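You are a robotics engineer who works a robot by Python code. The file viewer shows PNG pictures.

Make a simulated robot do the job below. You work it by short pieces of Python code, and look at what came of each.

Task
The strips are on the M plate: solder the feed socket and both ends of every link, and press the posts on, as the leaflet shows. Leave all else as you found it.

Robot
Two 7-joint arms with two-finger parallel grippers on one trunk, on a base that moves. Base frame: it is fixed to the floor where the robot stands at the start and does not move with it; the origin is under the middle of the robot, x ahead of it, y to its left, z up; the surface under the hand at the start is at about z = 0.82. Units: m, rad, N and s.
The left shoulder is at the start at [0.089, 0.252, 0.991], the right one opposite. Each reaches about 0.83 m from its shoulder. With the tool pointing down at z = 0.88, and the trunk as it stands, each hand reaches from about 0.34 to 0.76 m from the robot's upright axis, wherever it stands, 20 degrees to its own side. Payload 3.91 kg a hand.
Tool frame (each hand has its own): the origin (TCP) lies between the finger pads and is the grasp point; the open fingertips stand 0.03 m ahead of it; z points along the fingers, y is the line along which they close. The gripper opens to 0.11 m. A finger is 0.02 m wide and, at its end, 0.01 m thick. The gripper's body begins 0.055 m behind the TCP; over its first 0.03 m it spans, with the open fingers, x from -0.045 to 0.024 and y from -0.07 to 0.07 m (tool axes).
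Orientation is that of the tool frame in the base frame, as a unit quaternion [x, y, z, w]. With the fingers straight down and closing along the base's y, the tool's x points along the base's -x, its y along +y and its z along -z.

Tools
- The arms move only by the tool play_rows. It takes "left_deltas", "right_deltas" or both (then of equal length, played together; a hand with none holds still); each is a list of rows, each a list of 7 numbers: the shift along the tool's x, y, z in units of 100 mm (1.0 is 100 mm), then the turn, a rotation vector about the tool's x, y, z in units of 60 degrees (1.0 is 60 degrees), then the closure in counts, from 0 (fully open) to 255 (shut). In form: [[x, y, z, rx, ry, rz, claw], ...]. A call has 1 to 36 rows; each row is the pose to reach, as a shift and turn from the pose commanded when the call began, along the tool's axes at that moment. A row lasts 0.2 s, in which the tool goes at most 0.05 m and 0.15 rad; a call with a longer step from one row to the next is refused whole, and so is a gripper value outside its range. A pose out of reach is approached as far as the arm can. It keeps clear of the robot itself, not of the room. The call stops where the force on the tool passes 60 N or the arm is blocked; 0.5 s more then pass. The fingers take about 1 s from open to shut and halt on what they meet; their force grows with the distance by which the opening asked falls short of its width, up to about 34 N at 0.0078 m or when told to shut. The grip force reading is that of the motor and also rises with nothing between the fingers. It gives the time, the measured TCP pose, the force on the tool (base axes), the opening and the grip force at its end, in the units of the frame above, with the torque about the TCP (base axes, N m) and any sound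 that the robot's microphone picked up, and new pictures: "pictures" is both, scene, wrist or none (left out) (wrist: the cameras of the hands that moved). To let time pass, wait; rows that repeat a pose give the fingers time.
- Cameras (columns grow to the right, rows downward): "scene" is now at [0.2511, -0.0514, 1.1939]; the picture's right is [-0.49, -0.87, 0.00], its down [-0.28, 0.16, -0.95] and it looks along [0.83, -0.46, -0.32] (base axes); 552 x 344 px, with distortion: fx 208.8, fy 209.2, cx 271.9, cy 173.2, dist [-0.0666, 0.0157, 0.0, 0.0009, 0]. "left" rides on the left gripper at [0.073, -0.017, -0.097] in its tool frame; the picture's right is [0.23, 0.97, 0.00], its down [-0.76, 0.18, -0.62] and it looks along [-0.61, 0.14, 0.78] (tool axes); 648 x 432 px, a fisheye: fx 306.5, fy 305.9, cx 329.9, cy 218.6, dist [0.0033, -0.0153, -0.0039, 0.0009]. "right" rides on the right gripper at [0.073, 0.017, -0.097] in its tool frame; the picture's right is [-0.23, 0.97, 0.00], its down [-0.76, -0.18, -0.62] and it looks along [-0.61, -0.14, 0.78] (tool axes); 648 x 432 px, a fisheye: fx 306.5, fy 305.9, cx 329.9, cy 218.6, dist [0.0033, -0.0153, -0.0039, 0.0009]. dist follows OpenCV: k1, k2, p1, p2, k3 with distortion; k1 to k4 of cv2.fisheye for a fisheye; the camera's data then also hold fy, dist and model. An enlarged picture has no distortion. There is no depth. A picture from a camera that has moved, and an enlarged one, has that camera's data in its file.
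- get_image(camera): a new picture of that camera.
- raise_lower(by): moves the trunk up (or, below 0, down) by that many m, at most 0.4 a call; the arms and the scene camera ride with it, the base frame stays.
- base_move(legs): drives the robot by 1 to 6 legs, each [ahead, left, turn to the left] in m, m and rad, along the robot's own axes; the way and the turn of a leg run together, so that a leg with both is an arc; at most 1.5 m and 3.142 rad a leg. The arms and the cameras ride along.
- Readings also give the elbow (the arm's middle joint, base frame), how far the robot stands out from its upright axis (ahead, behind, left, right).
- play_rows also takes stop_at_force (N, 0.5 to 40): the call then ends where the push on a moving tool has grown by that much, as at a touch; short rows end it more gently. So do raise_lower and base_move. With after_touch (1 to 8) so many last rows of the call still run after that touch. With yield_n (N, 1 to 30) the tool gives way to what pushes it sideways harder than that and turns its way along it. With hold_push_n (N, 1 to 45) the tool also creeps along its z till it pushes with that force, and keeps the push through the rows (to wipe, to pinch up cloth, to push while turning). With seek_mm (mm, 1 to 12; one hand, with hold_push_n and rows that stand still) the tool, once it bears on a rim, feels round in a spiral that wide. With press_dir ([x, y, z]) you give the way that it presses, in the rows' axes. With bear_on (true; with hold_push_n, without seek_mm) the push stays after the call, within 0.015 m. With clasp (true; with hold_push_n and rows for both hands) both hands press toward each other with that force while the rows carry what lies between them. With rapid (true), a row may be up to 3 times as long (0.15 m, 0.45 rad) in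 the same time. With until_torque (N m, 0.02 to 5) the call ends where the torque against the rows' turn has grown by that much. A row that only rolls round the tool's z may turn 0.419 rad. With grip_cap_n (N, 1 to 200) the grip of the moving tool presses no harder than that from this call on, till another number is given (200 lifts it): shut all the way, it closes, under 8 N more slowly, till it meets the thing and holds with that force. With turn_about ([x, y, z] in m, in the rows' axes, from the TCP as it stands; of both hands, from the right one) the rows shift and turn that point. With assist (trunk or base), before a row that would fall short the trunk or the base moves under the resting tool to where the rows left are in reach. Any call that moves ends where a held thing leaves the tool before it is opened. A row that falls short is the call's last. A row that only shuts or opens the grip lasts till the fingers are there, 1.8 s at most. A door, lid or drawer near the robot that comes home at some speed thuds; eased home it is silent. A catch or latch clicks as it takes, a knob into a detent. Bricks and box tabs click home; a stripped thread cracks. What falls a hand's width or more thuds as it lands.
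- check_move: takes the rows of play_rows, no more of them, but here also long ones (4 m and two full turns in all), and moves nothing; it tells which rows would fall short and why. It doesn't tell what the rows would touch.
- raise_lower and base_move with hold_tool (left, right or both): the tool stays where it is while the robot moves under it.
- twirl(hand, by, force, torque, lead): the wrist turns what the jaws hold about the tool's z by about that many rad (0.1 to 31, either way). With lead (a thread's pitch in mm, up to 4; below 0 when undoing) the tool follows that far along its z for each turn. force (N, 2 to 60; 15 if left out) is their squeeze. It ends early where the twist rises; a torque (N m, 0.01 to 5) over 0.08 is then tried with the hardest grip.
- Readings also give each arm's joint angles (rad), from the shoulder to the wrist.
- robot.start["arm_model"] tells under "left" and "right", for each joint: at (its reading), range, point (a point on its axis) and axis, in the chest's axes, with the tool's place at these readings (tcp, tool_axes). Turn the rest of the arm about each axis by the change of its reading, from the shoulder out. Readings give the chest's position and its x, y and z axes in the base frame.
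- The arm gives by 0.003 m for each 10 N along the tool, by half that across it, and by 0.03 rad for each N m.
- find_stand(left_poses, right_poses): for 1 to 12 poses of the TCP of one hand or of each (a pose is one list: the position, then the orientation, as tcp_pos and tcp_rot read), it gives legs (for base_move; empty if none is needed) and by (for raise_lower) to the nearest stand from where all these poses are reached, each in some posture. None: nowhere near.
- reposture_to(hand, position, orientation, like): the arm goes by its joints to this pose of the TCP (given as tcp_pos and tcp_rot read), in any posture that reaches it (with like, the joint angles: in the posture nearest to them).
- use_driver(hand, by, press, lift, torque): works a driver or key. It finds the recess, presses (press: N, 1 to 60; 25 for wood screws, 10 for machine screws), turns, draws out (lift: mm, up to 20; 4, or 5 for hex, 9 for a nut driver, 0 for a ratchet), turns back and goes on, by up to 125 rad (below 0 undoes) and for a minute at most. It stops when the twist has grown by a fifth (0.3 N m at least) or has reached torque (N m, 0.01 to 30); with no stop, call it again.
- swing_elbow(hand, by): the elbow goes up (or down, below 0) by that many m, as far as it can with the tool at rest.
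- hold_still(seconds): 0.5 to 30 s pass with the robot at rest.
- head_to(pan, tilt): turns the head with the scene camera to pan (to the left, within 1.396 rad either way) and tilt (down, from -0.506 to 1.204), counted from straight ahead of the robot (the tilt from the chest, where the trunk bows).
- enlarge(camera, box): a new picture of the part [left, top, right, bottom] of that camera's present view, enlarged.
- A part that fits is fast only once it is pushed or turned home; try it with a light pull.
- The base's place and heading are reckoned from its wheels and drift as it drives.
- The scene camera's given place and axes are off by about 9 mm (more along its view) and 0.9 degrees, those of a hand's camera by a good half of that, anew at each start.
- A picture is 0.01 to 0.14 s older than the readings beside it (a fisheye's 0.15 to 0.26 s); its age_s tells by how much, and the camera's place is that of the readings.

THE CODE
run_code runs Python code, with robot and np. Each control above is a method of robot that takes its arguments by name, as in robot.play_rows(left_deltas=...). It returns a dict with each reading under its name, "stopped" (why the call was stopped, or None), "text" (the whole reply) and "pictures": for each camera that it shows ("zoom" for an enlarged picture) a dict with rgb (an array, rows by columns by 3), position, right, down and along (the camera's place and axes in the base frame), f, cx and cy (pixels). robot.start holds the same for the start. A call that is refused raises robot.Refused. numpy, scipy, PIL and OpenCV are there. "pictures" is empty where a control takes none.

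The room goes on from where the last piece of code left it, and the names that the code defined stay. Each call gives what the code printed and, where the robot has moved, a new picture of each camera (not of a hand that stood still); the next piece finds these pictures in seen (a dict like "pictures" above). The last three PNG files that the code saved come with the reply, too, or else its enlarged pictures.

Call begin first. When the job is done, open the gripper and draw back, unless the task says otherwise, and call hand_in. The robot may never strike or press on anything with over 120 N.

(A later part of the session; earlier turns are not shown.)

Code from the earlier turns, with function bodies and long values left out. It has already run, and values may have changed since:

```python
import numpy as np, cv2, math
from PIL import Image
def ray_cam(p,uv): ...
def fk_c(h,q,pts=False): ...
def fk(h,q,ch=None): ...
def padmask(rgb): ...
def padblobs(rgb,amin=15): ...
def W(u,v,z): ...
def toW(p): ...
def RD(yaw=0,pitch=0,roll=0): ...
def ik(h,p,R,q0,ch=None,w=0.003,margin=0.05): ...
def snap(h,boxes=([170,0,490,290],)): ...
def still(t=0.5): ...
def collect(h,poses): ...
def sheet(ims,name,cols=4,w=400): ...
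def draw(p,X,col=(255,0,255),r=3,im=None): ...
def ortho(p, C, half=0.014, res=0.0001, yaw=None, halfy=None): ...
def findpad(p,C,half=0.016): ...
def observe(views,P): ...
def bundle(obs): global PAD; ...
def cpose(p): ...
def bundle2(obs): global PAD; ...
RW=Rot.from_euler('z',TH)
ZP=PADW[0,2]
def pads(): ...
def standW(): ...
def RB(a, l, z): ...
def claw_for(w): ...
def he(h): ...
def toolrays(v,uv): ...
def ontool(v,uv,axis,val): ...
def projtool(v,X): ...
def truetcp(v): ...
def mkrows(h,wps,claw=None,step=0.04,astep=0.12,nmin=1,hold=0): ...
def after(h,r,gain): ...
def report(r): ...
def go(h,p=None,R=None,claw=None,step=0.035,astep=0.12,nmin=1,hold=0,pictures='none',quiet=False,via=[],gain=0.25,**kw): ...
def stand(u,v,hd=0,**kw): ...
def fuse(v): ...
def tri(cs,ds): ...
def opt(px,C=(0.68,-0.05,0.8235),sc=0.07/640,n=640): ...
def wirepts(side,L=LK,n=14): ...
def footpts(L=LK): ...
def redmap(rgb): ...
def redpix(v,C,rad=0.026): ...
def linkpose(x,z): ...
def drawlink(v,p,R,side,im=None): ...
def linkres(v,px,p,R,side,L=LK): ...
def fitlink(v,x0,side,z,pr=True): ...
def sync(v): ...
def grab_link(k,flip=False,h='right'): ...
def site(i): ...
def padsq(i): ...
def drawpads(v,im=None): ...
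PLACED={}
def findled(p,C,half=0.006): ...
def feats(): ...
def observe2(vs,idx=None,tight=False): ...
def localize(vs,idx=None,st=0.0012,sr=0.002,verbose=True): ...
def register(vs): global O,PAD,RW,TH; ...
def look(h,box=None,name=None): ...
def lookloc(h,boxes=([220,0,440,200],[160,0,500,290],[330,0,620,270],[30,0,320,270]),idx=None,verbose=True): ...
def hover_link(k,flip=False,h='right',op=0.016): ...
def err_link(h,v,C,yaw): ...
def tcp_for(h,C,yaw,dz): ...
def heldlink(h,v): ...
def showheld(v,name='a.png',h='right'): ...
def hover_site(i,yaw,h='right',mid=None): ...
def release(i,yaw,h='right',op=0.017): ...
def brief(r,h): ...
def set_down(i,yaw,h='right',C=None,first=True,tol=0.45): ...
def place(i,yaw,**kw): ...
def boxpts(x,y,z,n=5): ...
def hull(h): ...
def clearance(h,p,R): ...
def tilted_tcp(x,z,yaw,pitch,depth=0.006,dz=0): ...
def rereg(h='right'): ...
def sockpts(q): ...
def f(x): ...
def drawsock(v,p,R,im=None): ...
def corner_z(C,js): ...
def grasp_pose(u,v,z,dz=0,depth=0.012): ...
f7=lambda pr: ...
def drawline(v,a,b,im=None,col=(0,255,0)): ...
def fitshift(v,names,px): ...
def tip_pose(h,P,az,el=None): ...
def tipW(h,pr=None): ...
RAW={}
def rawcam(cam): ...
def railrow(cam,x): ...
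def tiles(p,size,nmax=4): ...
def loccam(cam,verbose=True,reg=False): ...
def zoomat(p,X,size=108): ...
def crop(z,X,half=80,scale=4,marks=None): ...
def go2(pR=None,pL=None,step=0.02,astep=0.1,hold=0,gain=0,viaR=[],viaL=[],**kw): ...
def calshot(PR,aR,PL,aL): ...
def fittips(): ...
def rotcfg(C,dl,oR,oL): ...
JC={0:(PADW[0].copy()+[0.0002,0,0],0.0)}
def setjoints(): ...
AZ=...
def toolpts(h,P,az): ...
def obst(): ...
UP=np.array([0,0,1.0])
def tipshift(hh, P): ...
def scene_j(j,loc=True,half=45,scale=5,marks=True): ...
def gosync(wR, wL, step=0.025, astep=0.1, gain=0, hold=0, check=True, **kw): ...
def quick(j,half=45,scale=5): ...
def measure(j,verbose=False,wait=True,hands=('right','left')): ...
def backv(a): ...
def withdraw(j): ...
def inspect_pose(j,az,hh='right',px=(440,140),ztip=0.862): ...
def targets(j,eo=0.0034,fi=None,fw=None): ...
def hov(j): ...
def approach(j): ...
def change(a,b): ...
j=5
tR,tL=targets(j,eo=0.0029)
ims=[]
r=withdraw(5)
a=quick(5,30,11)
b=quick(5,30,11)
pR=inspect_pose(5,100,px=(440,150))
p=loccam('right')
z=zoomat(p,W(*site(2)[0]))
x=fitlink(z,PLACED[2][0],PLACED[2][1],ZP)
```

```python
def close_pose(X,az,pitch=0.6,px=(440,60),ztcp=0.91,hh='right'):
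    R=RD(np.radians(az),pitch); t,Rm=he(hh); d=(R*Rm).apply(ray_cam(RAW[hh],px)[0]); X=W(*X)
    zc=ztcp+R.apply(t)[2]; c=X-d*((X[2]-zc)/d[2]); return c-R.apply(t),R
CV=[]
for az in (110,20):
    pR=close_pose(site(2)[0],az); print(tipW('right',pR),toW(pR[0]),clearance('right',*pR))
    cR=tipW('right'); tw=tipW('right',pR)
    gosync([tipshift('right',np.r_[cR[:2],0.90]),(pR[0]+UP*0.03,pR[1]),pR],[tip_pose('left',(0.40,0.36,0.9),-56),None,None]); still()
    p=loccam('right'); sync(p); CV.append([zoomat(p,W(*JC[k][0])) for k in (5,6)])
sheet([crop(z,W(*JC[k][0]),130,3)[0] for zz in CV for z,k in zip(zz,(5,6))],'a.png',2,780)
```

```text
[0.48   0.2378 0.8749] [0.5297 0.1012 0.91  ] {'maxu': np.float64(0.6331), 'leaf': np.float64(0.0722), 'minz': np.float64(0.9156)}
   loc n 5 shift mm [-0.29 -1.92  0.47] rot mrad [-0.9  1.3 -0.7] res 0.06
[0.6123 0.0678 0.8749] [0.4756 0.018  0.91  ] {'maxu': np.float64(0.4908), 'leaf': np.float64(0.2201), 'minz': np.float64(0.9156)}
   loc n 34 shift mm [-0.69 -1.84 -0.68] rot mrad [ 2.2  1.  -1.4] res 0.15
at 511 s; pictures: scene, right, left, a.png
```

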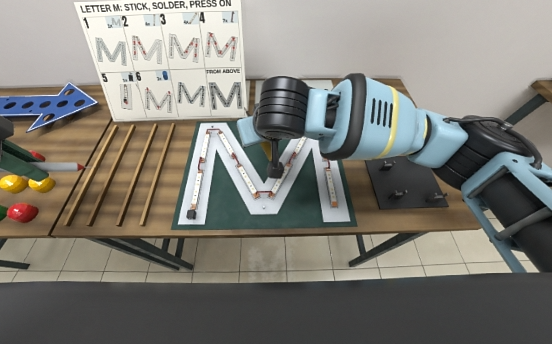

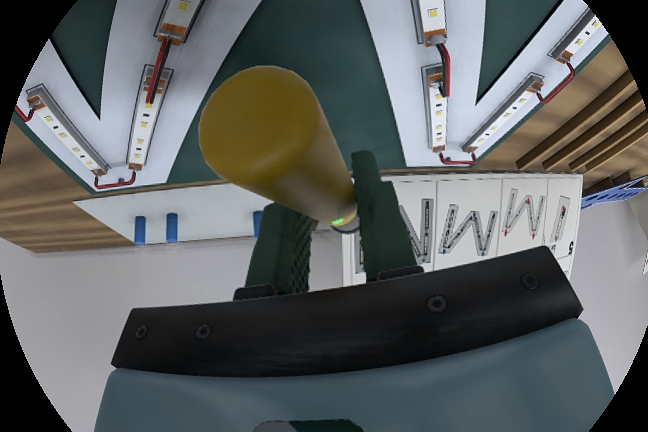

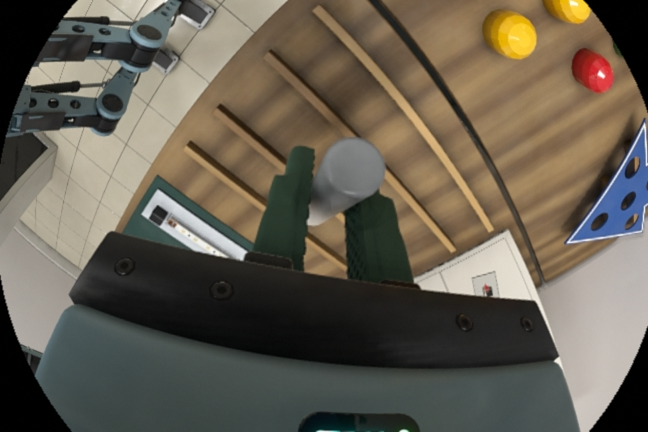

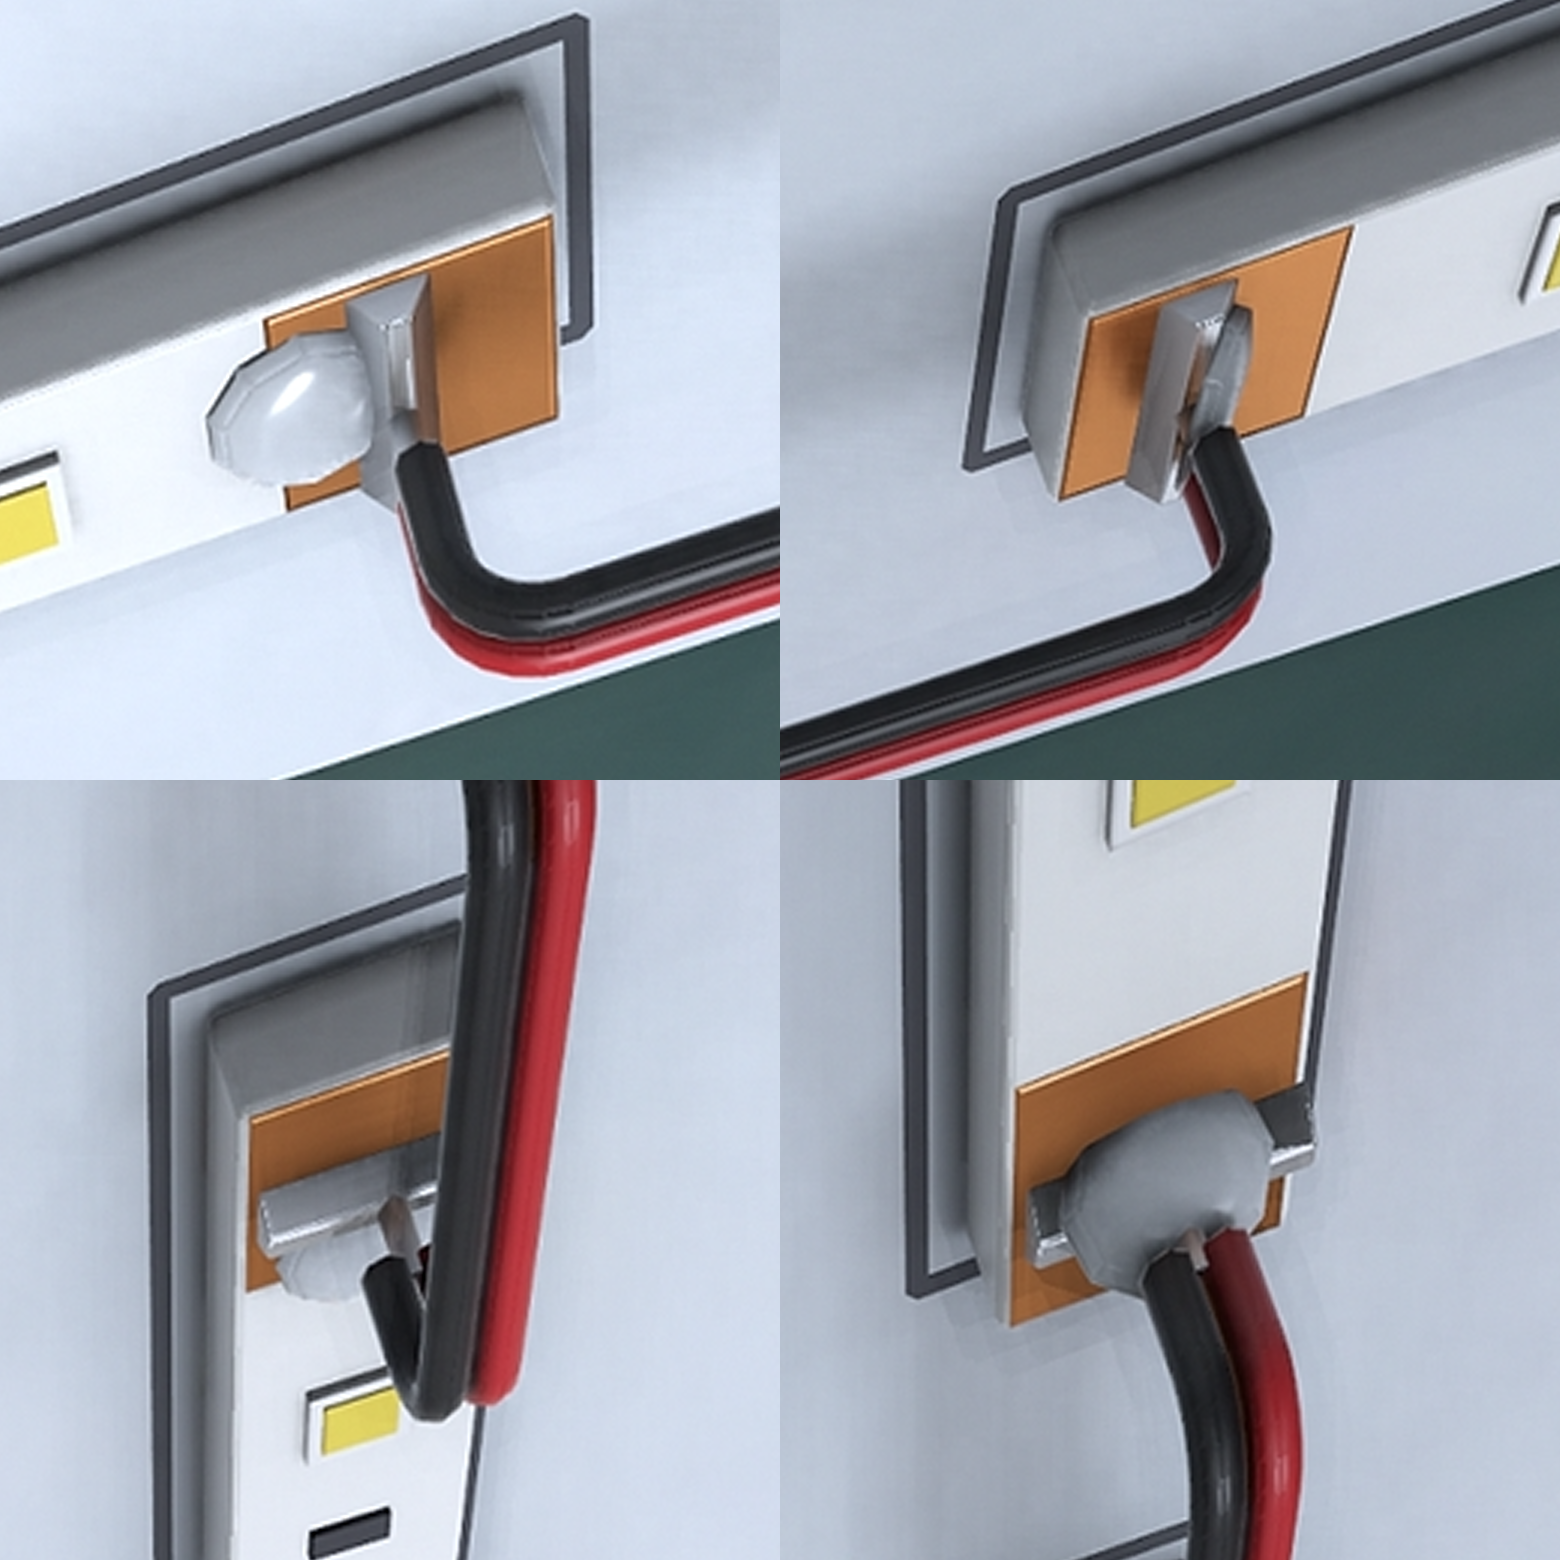

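```python
def linkfit_view(i,az):
    pR=inspect_pose(2*i+1,az,px=(445,150)); return pR
def park_right():
    cR=tipW('right'); return tip_pose('right',(0.50,-0.06,0.89),60)
cR=tipW('right')
gosync([tipshift('right',np.r_[cR[:2],0.91]),tip_pose('right',(0.50,-0.06,0.90),60)],[None,None])
def nudge(i,az,along=0.0,depth=0.0025,start=0.003):
    x,sd=PLACED[i]; d=np.array([np.cos(x[2]),np.sin(x[2]),0]); n=np.array([-d[1],d[0],0]); f=-backv(az)
    if n@f<0: n=-n
    P=np.array([x[0],x[1],ZP+0.0133])+d*along-n*0.0026
    cL=tipW('left')
    gosync([None,None],[tipshift('left',np.r_[cL[:2],max(cL[2],0.87)]),tip_pose('left',P-n*0.012+UP*0.02,az)],gain=0.25)
    still(); sync(loccam('left',False)); gosync([None],[tip_pose('left',P-n*0.008+UP*0.002,az)],step=0.008)
    still(); sync(loccam('left',False)); gosync([None],[tipshift('left',P-n*start)],step=0.003)
    still(); sync(loccam('left',False)); print('start off',((tipW('left')-P)*1000).round(2))
    X=W(x[0],x[1],ZP+0.006); 
    def sh():
        p=loccam('scene',False); return crop(zoomat(p,X),X,60,5)[0]
    a=sh()
    gosync([None],[tipshift('left',P+n*depth)],step=0.001); r=still(1.5); sync(loccam('left',False))
    print('pushed: tip past the contact by mm',round((tipW('left')-P)@n*1000,2),'of',depth*1000,'F along push',round(-RW.inv().apply(r['left_ft_force'])@n,2),r['left_ft_force'])
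    b=sh(); gosync([None,None],[tipshift('left',P-n*0.006),tipshift('left',P-n*0.014+UP*0.025)],step=0.008); still(); c=sh()
    sheet([a,b,c],'a.png',3,600)
nudge(2,-62)
```

```text
start off [-1.41  2.49  0.32]
pushed: tip past the contact by mm 2.74 of 2.5 F along push -0.65 [1.2, -0.4, 0.0]
at 525 s; pictures: scene, right, left, a.png
```

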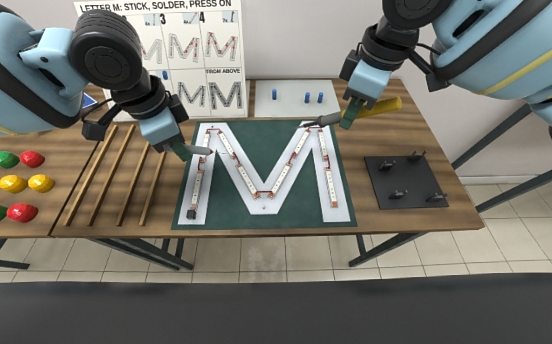

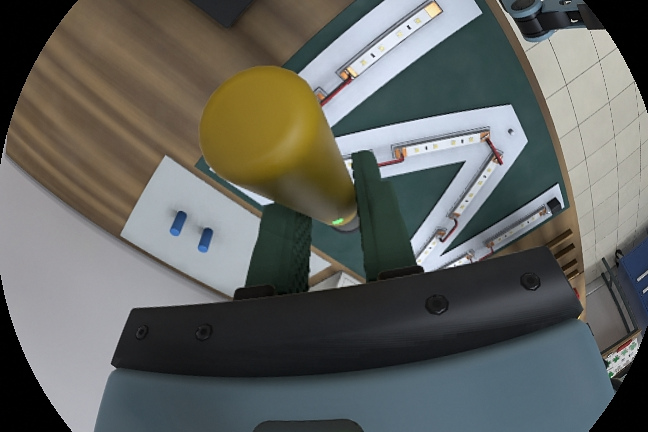

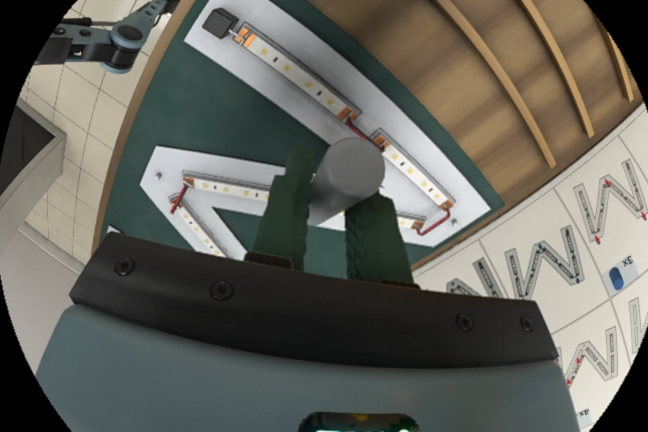

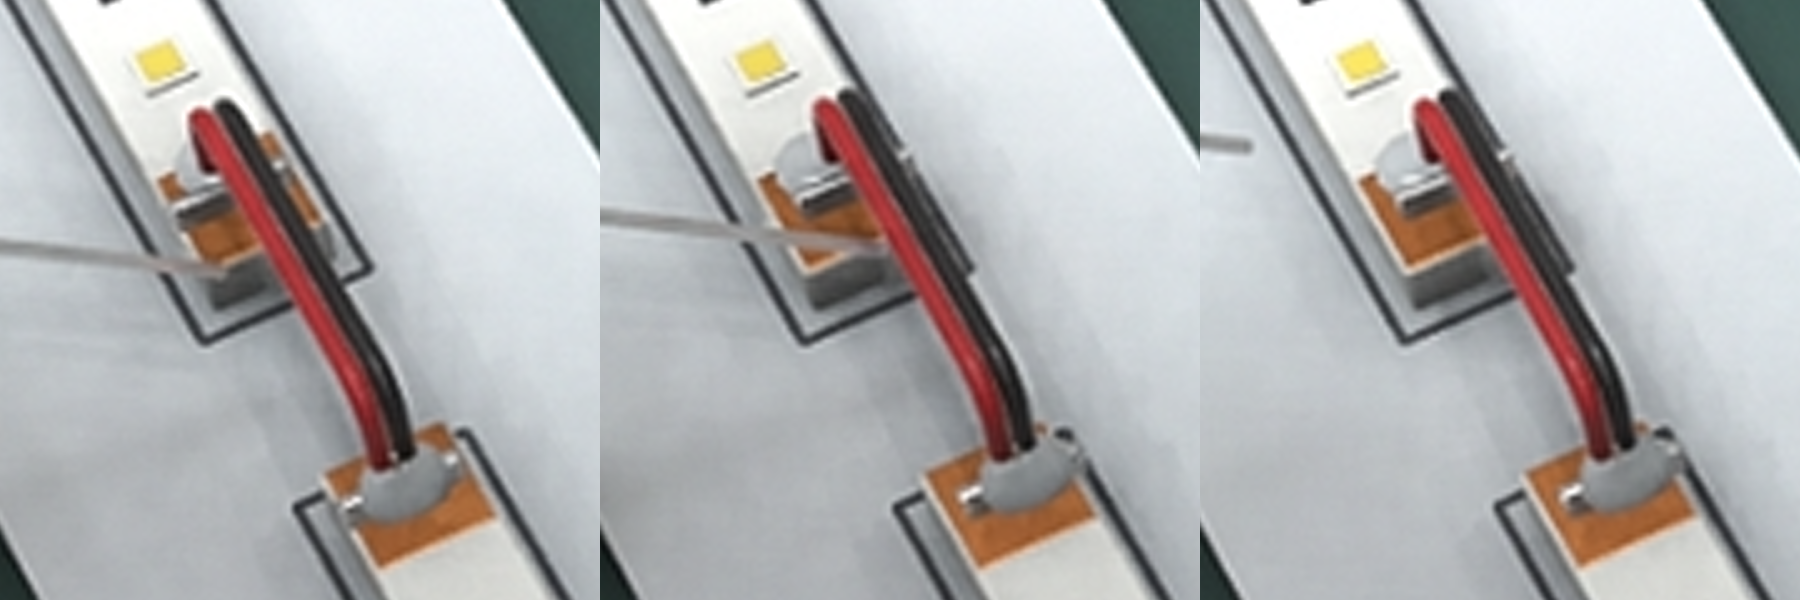

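```python
def remeasure(i,az=None,hh='right',show=None):
    C=site(i)[0]; x0,sd=PLACED[i]
    a=np.degrees(x0[2])%180; a=a-180 if a>115 else a
    pR=inspect_pose(2*i+1,a if az is None else az,px=(450,140))
    cR=tipW('right'); cL=tipW('left')
    gosync([None,tipshift('right',np.r_[cR[:2],max(cR[2],0.87)]),pR],[tip_pose('left',(cL[0],max(cL[1],C[1]+0.17),0.89),-56),None,None]); still()
    p=loccam('right',False); sync(p); z=zoomat(p,W(*C)); x=fitlink(z,x0,sd,ZP,False); print('link',i,'moved',((x-x0)*1000).round(2),'off site',((x[:2]-C[:2])*1000).round(2))
    return x,z
j=9
def targets(j,eo=0.0018,fi=0.002,fw=0.0012,ew=0.0024):
    C,ea=JC[j]; e=np.array([np.cos(ea),np.sin(ea),0]); n=np.array([-e[1],e[0],0]); aR,aL=AZ[j]
    s=np.sign((backv(aR)-backv(aL))@n)
    return C+e*eo+n*s*fi+[0,0,0.0008], C+e*ew-n*s*fw+[0,0,0.0006]
def ef(j,P):
    C,ea=JC[j]; e=np.array([np.cos(ea),np.sin(ea),0]); n=np.array([-e[1],e[0],0]); d=P-C; return (np.array([d@e,d@n,d[2]])*1000).round(2)
def evec(j): return np.array([np.cos(JC[j][1]),np.sin(JC[j][1]),0])
def hov(j):
    tR,tL=targets(j); aR,aL=AZ[j]
    return tR+UP*0.006+evec(j)*0.002+backv(aR)*0.002, tL+UP*0.009+evec(j)*0.002+backv(aL)*0.009
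E=approach(9); print(ef(j,tipW('right')),ef(j,tipW('left')))
Image.fromarray(scene_j(j,scale=7)).save('a.png')
```

```text
J 9 t 527.3 iron off [-3.19 -5.33 34.63] wire off [-2.67 13.44 36.71]
   J 9 t 528.8 iron off [-3.97 -3.45 13.82] wire off [-3.53 12.87 16.59]
   J 9 t 530.2 iron off [-3.05 -0.41  5.51] wire off [-3.33  9.34  9.65]
[4.31 3.78 6.31] [ 9.7  -7.91 10.25]
at 530 s; pictures: scene, right, left, a.png
```

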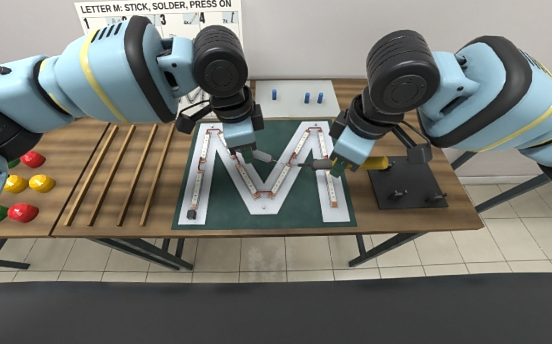

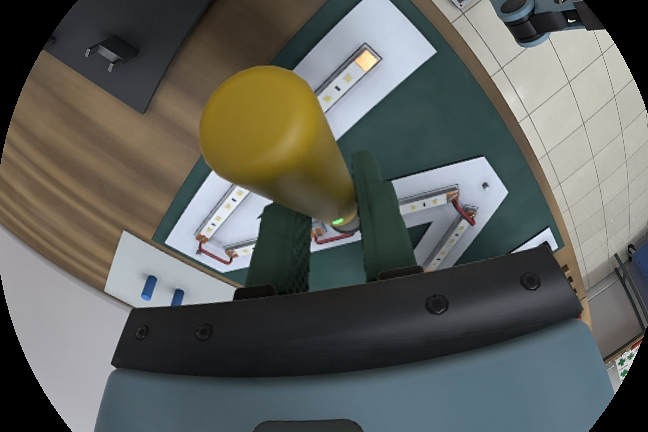

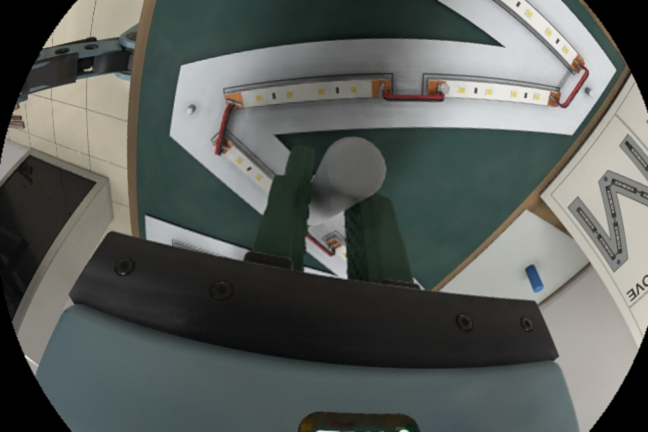

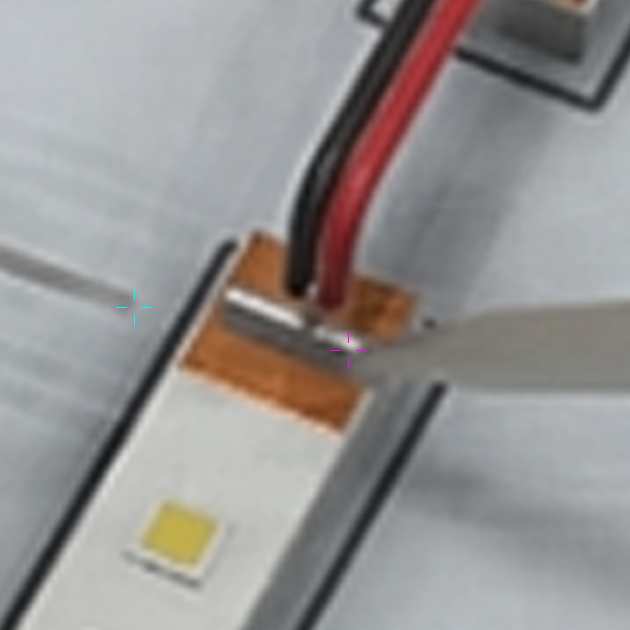

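```python
import inspect
j=9
tR,tL=targets(j,eo=0.0017)
print(ef(j,tR),ef(j,tL),ef(j,tipW('right')),ef(j,tipW('left')))
a=scene_j(j)
gosync([tipshift('right',tR+UP*0.0025+evec(j)*0.0006)],[None],step=0.003)
measure(j,hands=('right',)); print(ef(j,tipW('right')))
b=scene_j(j)
sheet([a,b],'a.png',2,700)
```

```text
[1.7 2.  0.8] [ 2.4 -1.2  0.6] [4.31 3.78 6.31] [ 9.7  -7.91 10.25]
   J 9 t 531.3 iron off [-0.96 -0.32  3.12] wire off [-3.33  9.34  9.65]
[2.5  2.73 3.92]
at 531 s; pictures: scene, a.png
```

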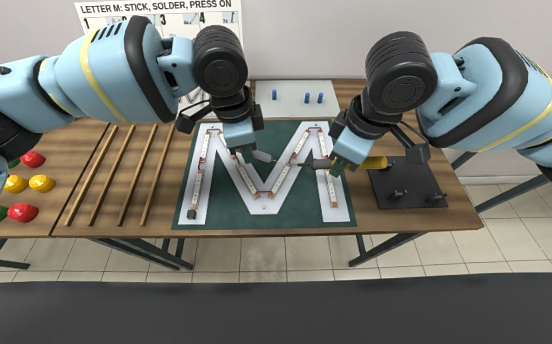

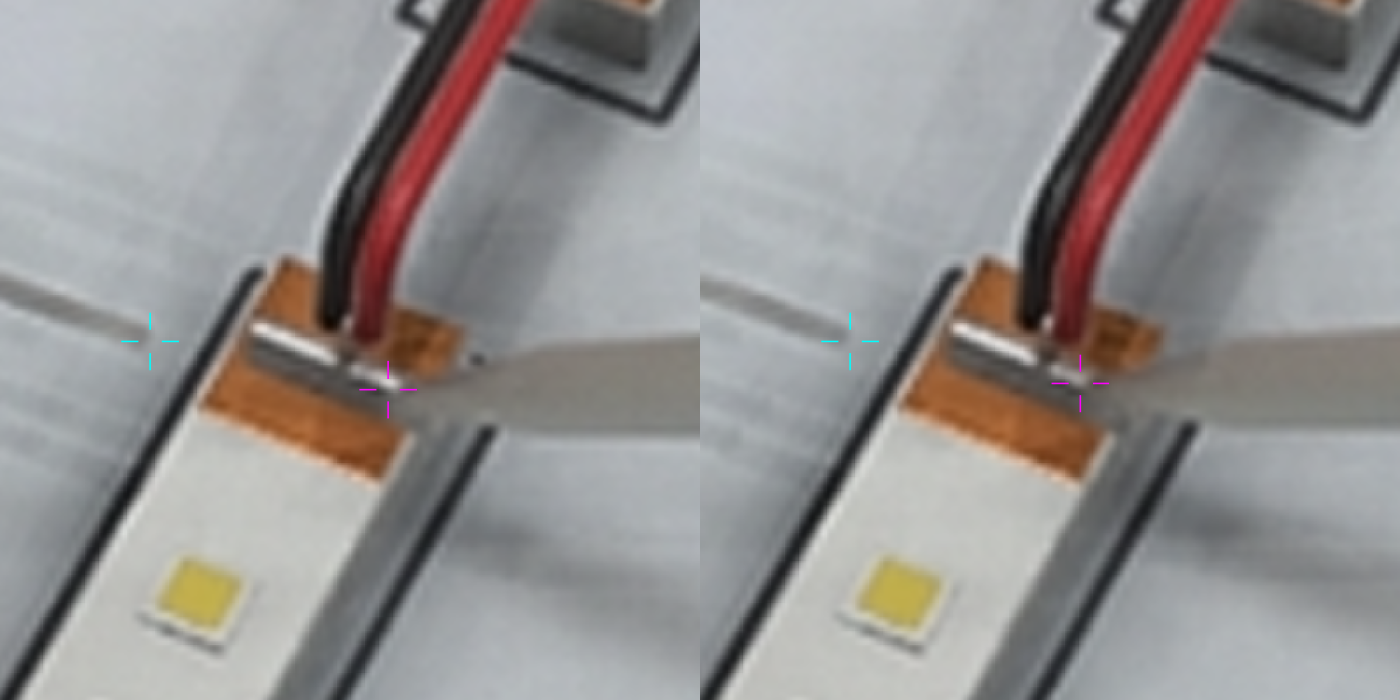

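```python
def PE(j,e,f,z):
    C,ea=JC[j]; ev=np.array([np.cos(ea),np.sin(ea),0]); n=np.array([-ev[1],ev[0],0]); return C+ev*e*1e-3+n*f*1e-3+UP*z*1e-3
ims=[]
gosync([tipshift('right',PE(j,1.7,2.0,1.2)),tipshift('right',PE(j,1.5,2.0,-0.7))],[None,None],step=0.003,check=False)
r=still(0.5); print(r['right_ft_force'])
measure(j,wait=False); print('iron',ef(j,tipW('right')),'wire',ef(j,tipW('left'))); ims.append(scene_j(j))
sheet(ims,'a.png',1,700)
```

```text
[-0.4, -1.0, 0.6]
   J 9 t 532.7 iron off [ 0.78  0.53 -0.  ] wire off [-3.39  9.36  9.69]
iron [1.35 1.17 0.8 ] wire [ 9.76 -7.9  10.29]
at 533 s; pictures: scene, right, a.png
```

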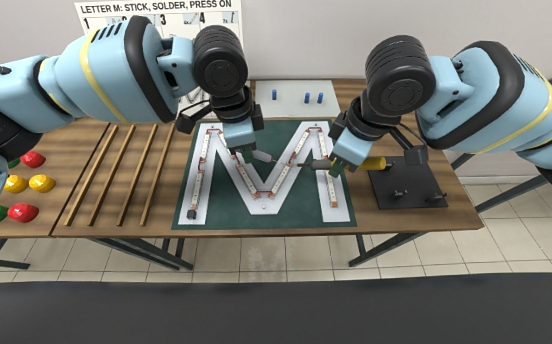

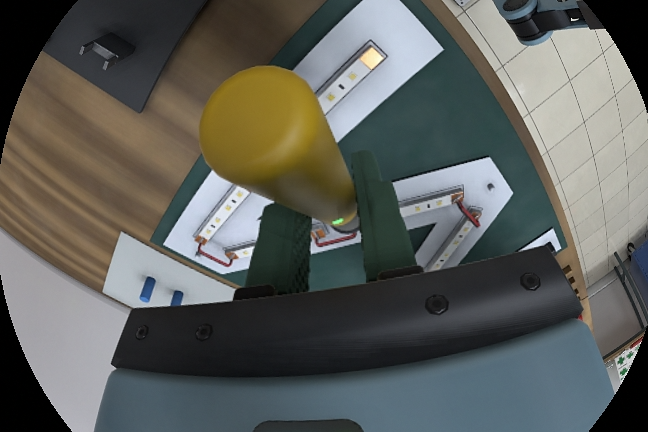

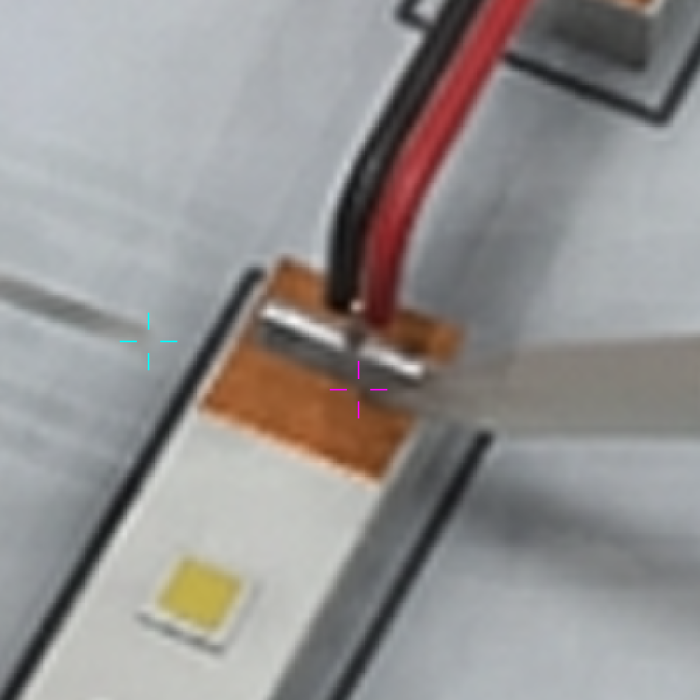

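```python
ims=[]
gosync([None,None],[tipshift('left',PE(j,4.0,-4.0,4.0)),tipshift('left',PE(j,2.0,-1.6,0.9))],step=0.005,check=False)
measure(j,wait=False); print('iron',ef(j,tipW('right')),'wire',ef(j,tipW('left'))); ims.append(scene_j(j,marks=False))
for k in range(3):
    r=still(0.8); print(r['t'],r['right_ft_force'],r['left_ft_force'],r.get('sounds')); ims.append(scene_j(j,marks=False))
measure(j,wait=False); print('iron',ef(j,tipW('right')),'wire',ef(j,tipW('left')))
withdraw(j); ims.append(scene_j(j,marks=False)); r=still(3); ims.append(scene_j(j,marks=False))
sheet(ims,'a.png',3,560)
```

```text
J 9 t 533.5 iron off [ 0.8   0.52 -0.01] wire off [0.17 2.15 1.51]
iron [1.34 1.17 0.79] wire [ 3.25 -3.18  2.11]
534.3 [0.0, 0.5, 1.1] [-0.3, -0.4, -0.4] None
535.1 [0.4, 0.1, 0.4] [0.4, -0.1, -0.6] None
535.9 [-0.6, 0.4, 0.4] [-0.2, 0.6, 0.0] None
   J 9 t 535.9 iron off [ 0.82  0.46 -0.01] wire off [1.02 0.61 0.25]
iron [1.29 1.21 0.79] wire [ 1.78 -2.22  0.85]
at 540 s; pictures: scene, right, left, a.png
```

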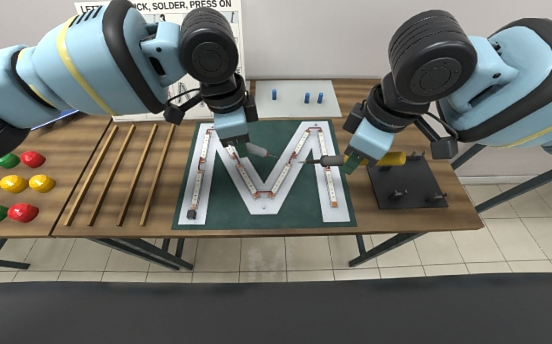

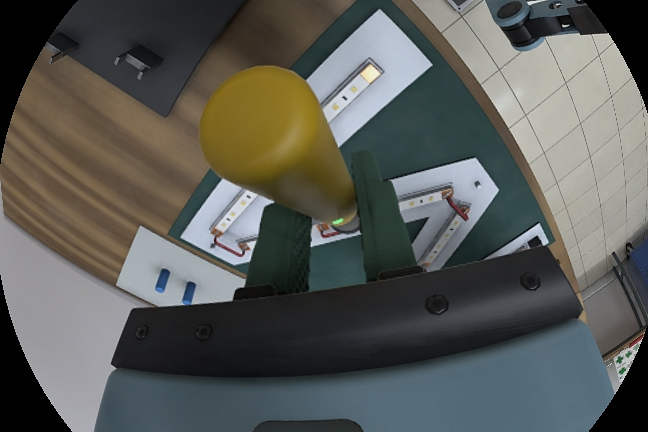

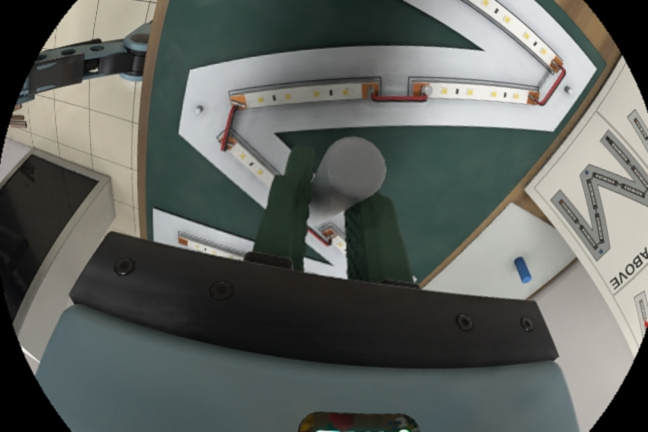

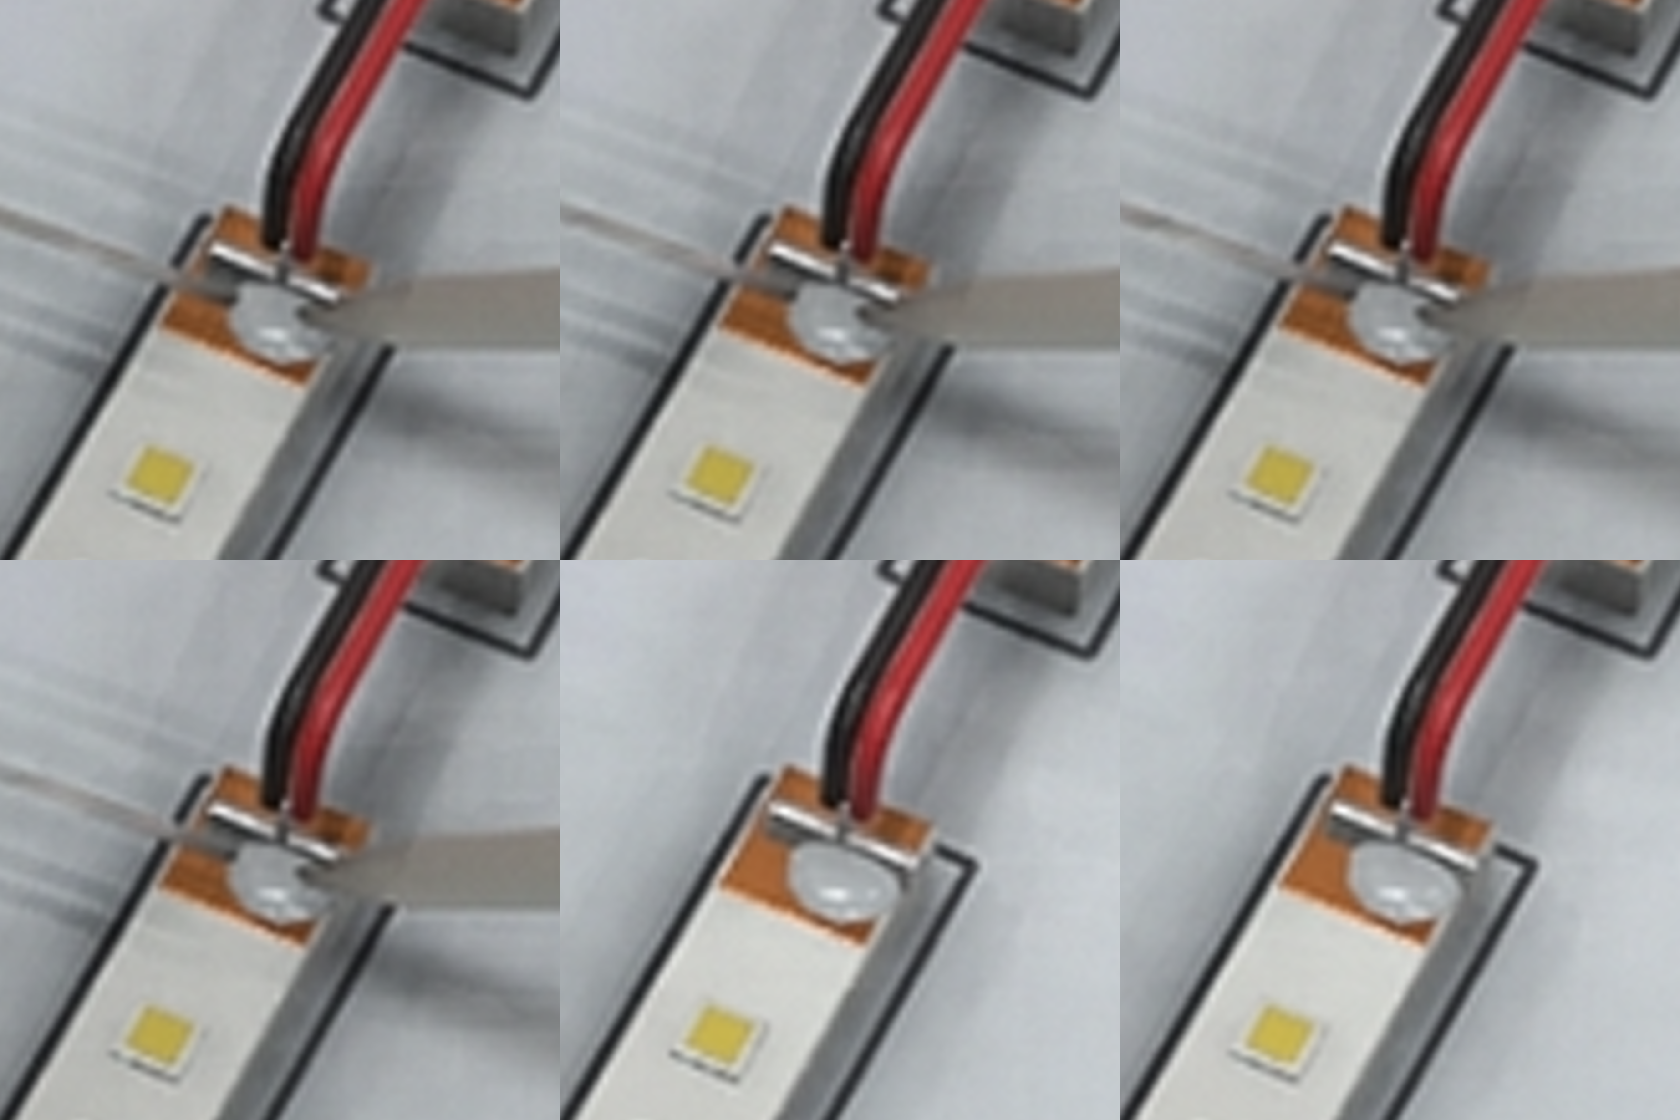

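```python
cR=tipW('right')
gosync([tipshift('right',cR+UP*0.015+backv(56)*0.03)],[None])
nudge(4,-96,depth=0.0018)
```

```text
start off [0.84 2.6  0.19]
pushed: tip past the contact by mm 1.51 of 1.8 F along push -0.5 [-0.3, -0.4, -0.6]
at 550 s; pictures: scene, right, left, a.png
```

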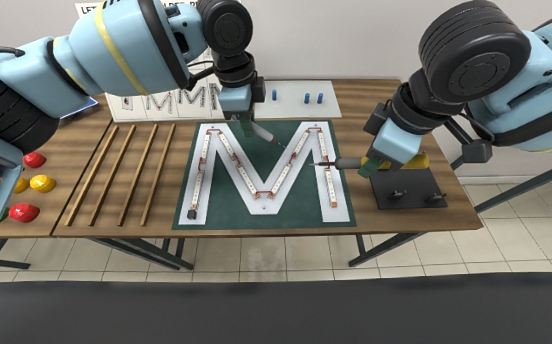

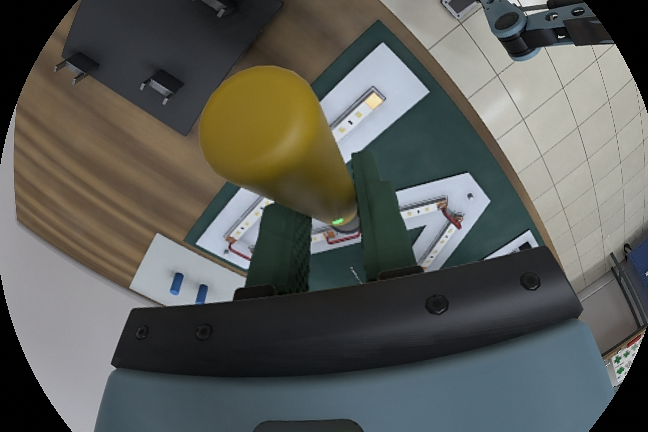

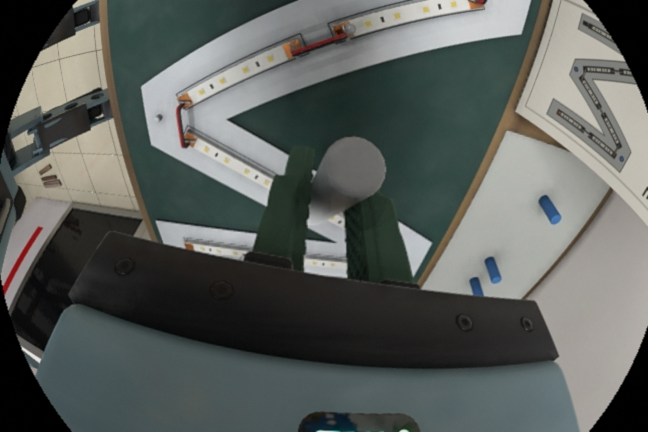

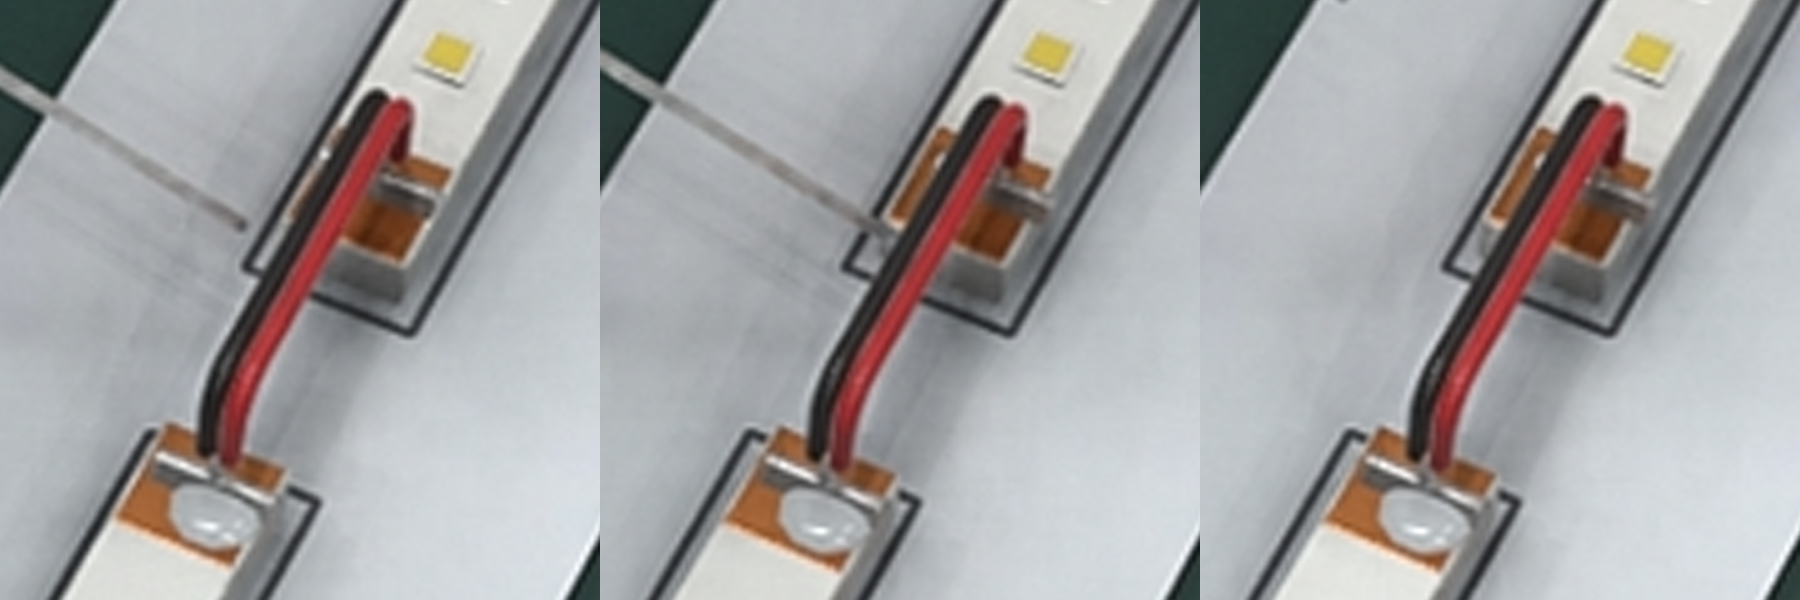

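```python
p=loccam('scene',False)
ims=[]
for i in (4,2):
    C=site(i)[0]; z=zoomat(p,W(*C)); x0,sd=PLACED[i]; x=fitlink(z,x0,sd,ZP,False); print(i,site(i),x0,x,((x[:2]-C[:2])*1000).round(2))
    ims.append(crop(z,W(*C)+[0,0,0.005],90,4)[0])
z=zoomat(p,W(*JC[0][0])); ims.append(crop(z,W(*JC[0][0])+[0,0,0.005],90,4)[0])
sheet(ims,'a.png',3,600)
```

```text
4 (array([ 0.4611, -0.0543,  0.8299]), np.float64(-0.4928159216279764)) [ 0.461  -0.055  -0.4856] [ 0.4616 -0.0566 -0.4946] [ 0.56 -2.32]
2 (array([0.4611, 0.0867, 0.8299]), np.float64(-2.648631126367989)) [0.4616 0.0879 0.492 ] [0.4628 0.0856 0.4843] [ 1.73 -1.09]
at 550 s; pictures: a.png
```

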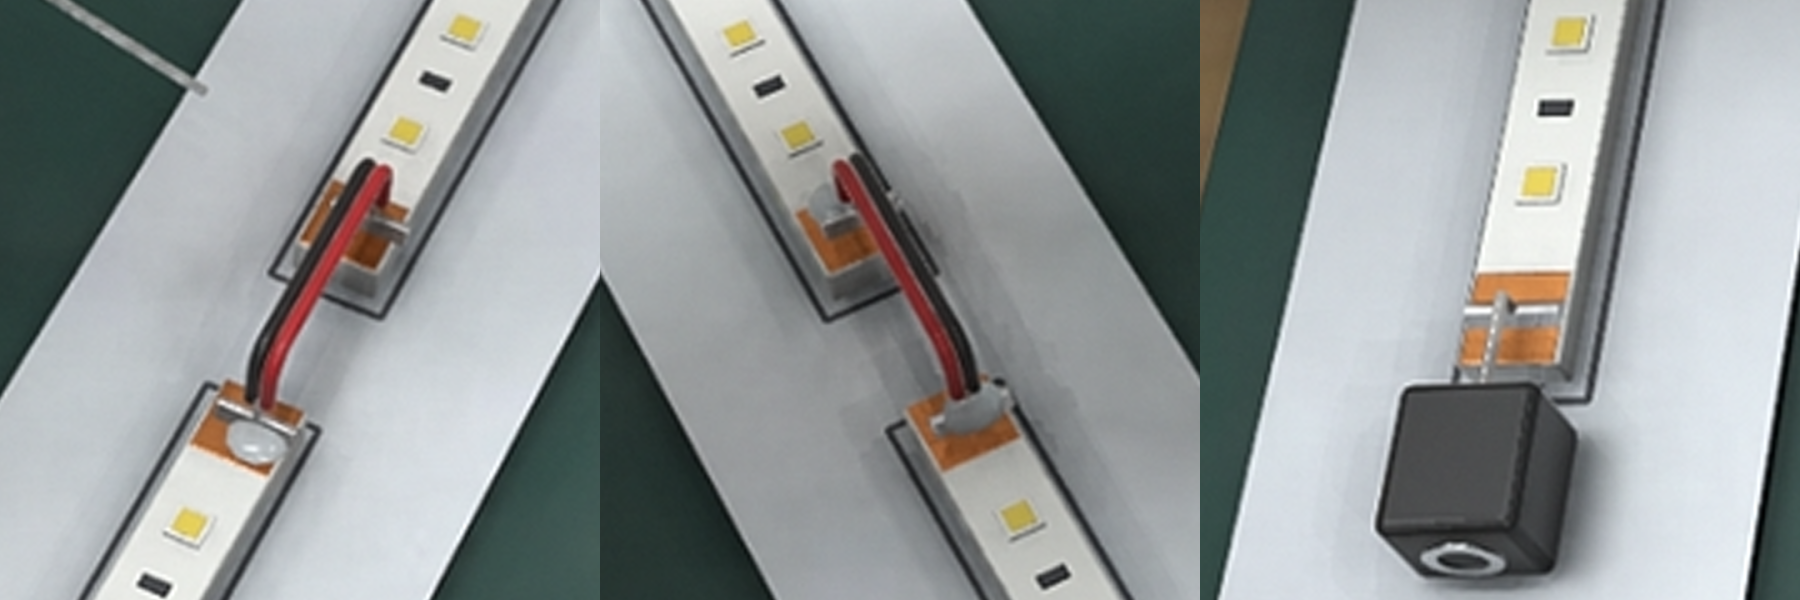

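```python
def linknow(i,store=True,pr=True):
    p=loccam('scene',False); C,a=site(i); x0,sd=PLACED[i]; z=zoomat(p,W(*C)); x=fitlink(z,x0,sd,ZP,False); x=fitlink(z,x,sd,ZP,False)
    d=np.array([np.cos(x0[2]),np.sin(x0[2])]); n=np.array([-d[1],d[0]]); o=x[:2]-C[:2]; da=(x[2]-a+np.pi/2)%np.pi-np.pi/2
    if pr: print('link',i,'along %.2f lateral %.2f yaw %.1f'%(o@d*1e3,o@n*1e3,np.degrees(da)))
    if store: PLACED[i]=(x,sd); setjoints()
    return x,crop(z,W(*C)+[0,0,0.006],60,5)[0]
def LP(i,al,la,z):
    x,sd=PLACED[i]; d=np.array([np.cos(x[2]),np.sin(x[2]),0]); n=np.array([-d[1],d[0],0]); return np.array([x[0],x[1],ZP])+(d*al+n*la+UP*z)*1e-3
def one(h,ws,**kw):
    return gosync(ws,[None]*len(ws),**kw) if h=='right' else gosync([None]*len(ws),ws,**kw)
def resync(h,t=0.5):
    if t: still(t)
    p=loccam(h,False)
    if not p['nloc']: raise Exception('no landmarks')
    sync(p); return tipW(h)
def shove(h,P0,P1,az,lift=0.02,hold=0.5):
    c=tipW(h); m=(P1-P0)/np.linalg.norm(P1-P0)
    one(h,[tipshift(h,np.r_[c[:2],max(c[2],0.866)]),tip_pose(h,np.r_[(P0-m*0.002)[:2],0.866]+backv(az)*0.006,az)],gain=0.25); resync(h)
    one(h,[tip_pose(h,P0-m*0.002+UP*0.006+backv(az)*0.004,az)],step=0.008); resync(h)
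    one(h,[tipshift(h,P0)],step=0.003); c=resync(h); print('start off',((c-P0)*1e3).round(2))
    one(h,[tipshift(h,P1)],step=0.001); c=resync(h,hold); print('end off',((c-P1)*1e3).round(2))
    one(h,[tipshift(h,P0-m*0.001),tipshift(h,P0-m*0.002+UP*lift+backv(az)*0.012)],step=0.008); still()
x,a=linknow(4); linknow(2)
shove('left',LP(4,0,-5.5,13.0),LP(4,0,-2.7+1.8,13.0),-30)
x,b=linknow(4)
sheet([a,b],'a.png',2,600)
```

```text
link 4 along 1.55 lateral -1.78 yaw -0.1
link 2 along 1.10 lateral -1.77 yaw -0.4
start off [-0.72 -0.38 -0.04]
end off [0.   0.07 0.  ]
Traceback (most recent call last):
  File "code108", line 25, in <module>
    x,b=linknow(4)
        ~~~~~~~^^^
  File "code108", line 2, in linknow
    p=loccam('scene',False); C,a=site(i); x0,sd=PLACED[i]; z=zoomat(p,W(*C)); x=fitlink(z,x0,sd,ZP,False); x=fitlink(z,x,sd,ZP,False)
                                                                                ~~~~~~~^^^^^^^^^^^^^^^^^^
  File "code30", line 39, in fitlink
    px=redpix(v,W(x0[0],x0[1],z+0.011),0.012); px=px[::max(1,len(px)//1500)]
                                                             ~~~^^^^
TypeError: object of type 'NoneType' has no len()
at 560 s; pictures: scene, left, 1678_zoom.png, 1679_zoom.png, 1680_zoom.png
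```

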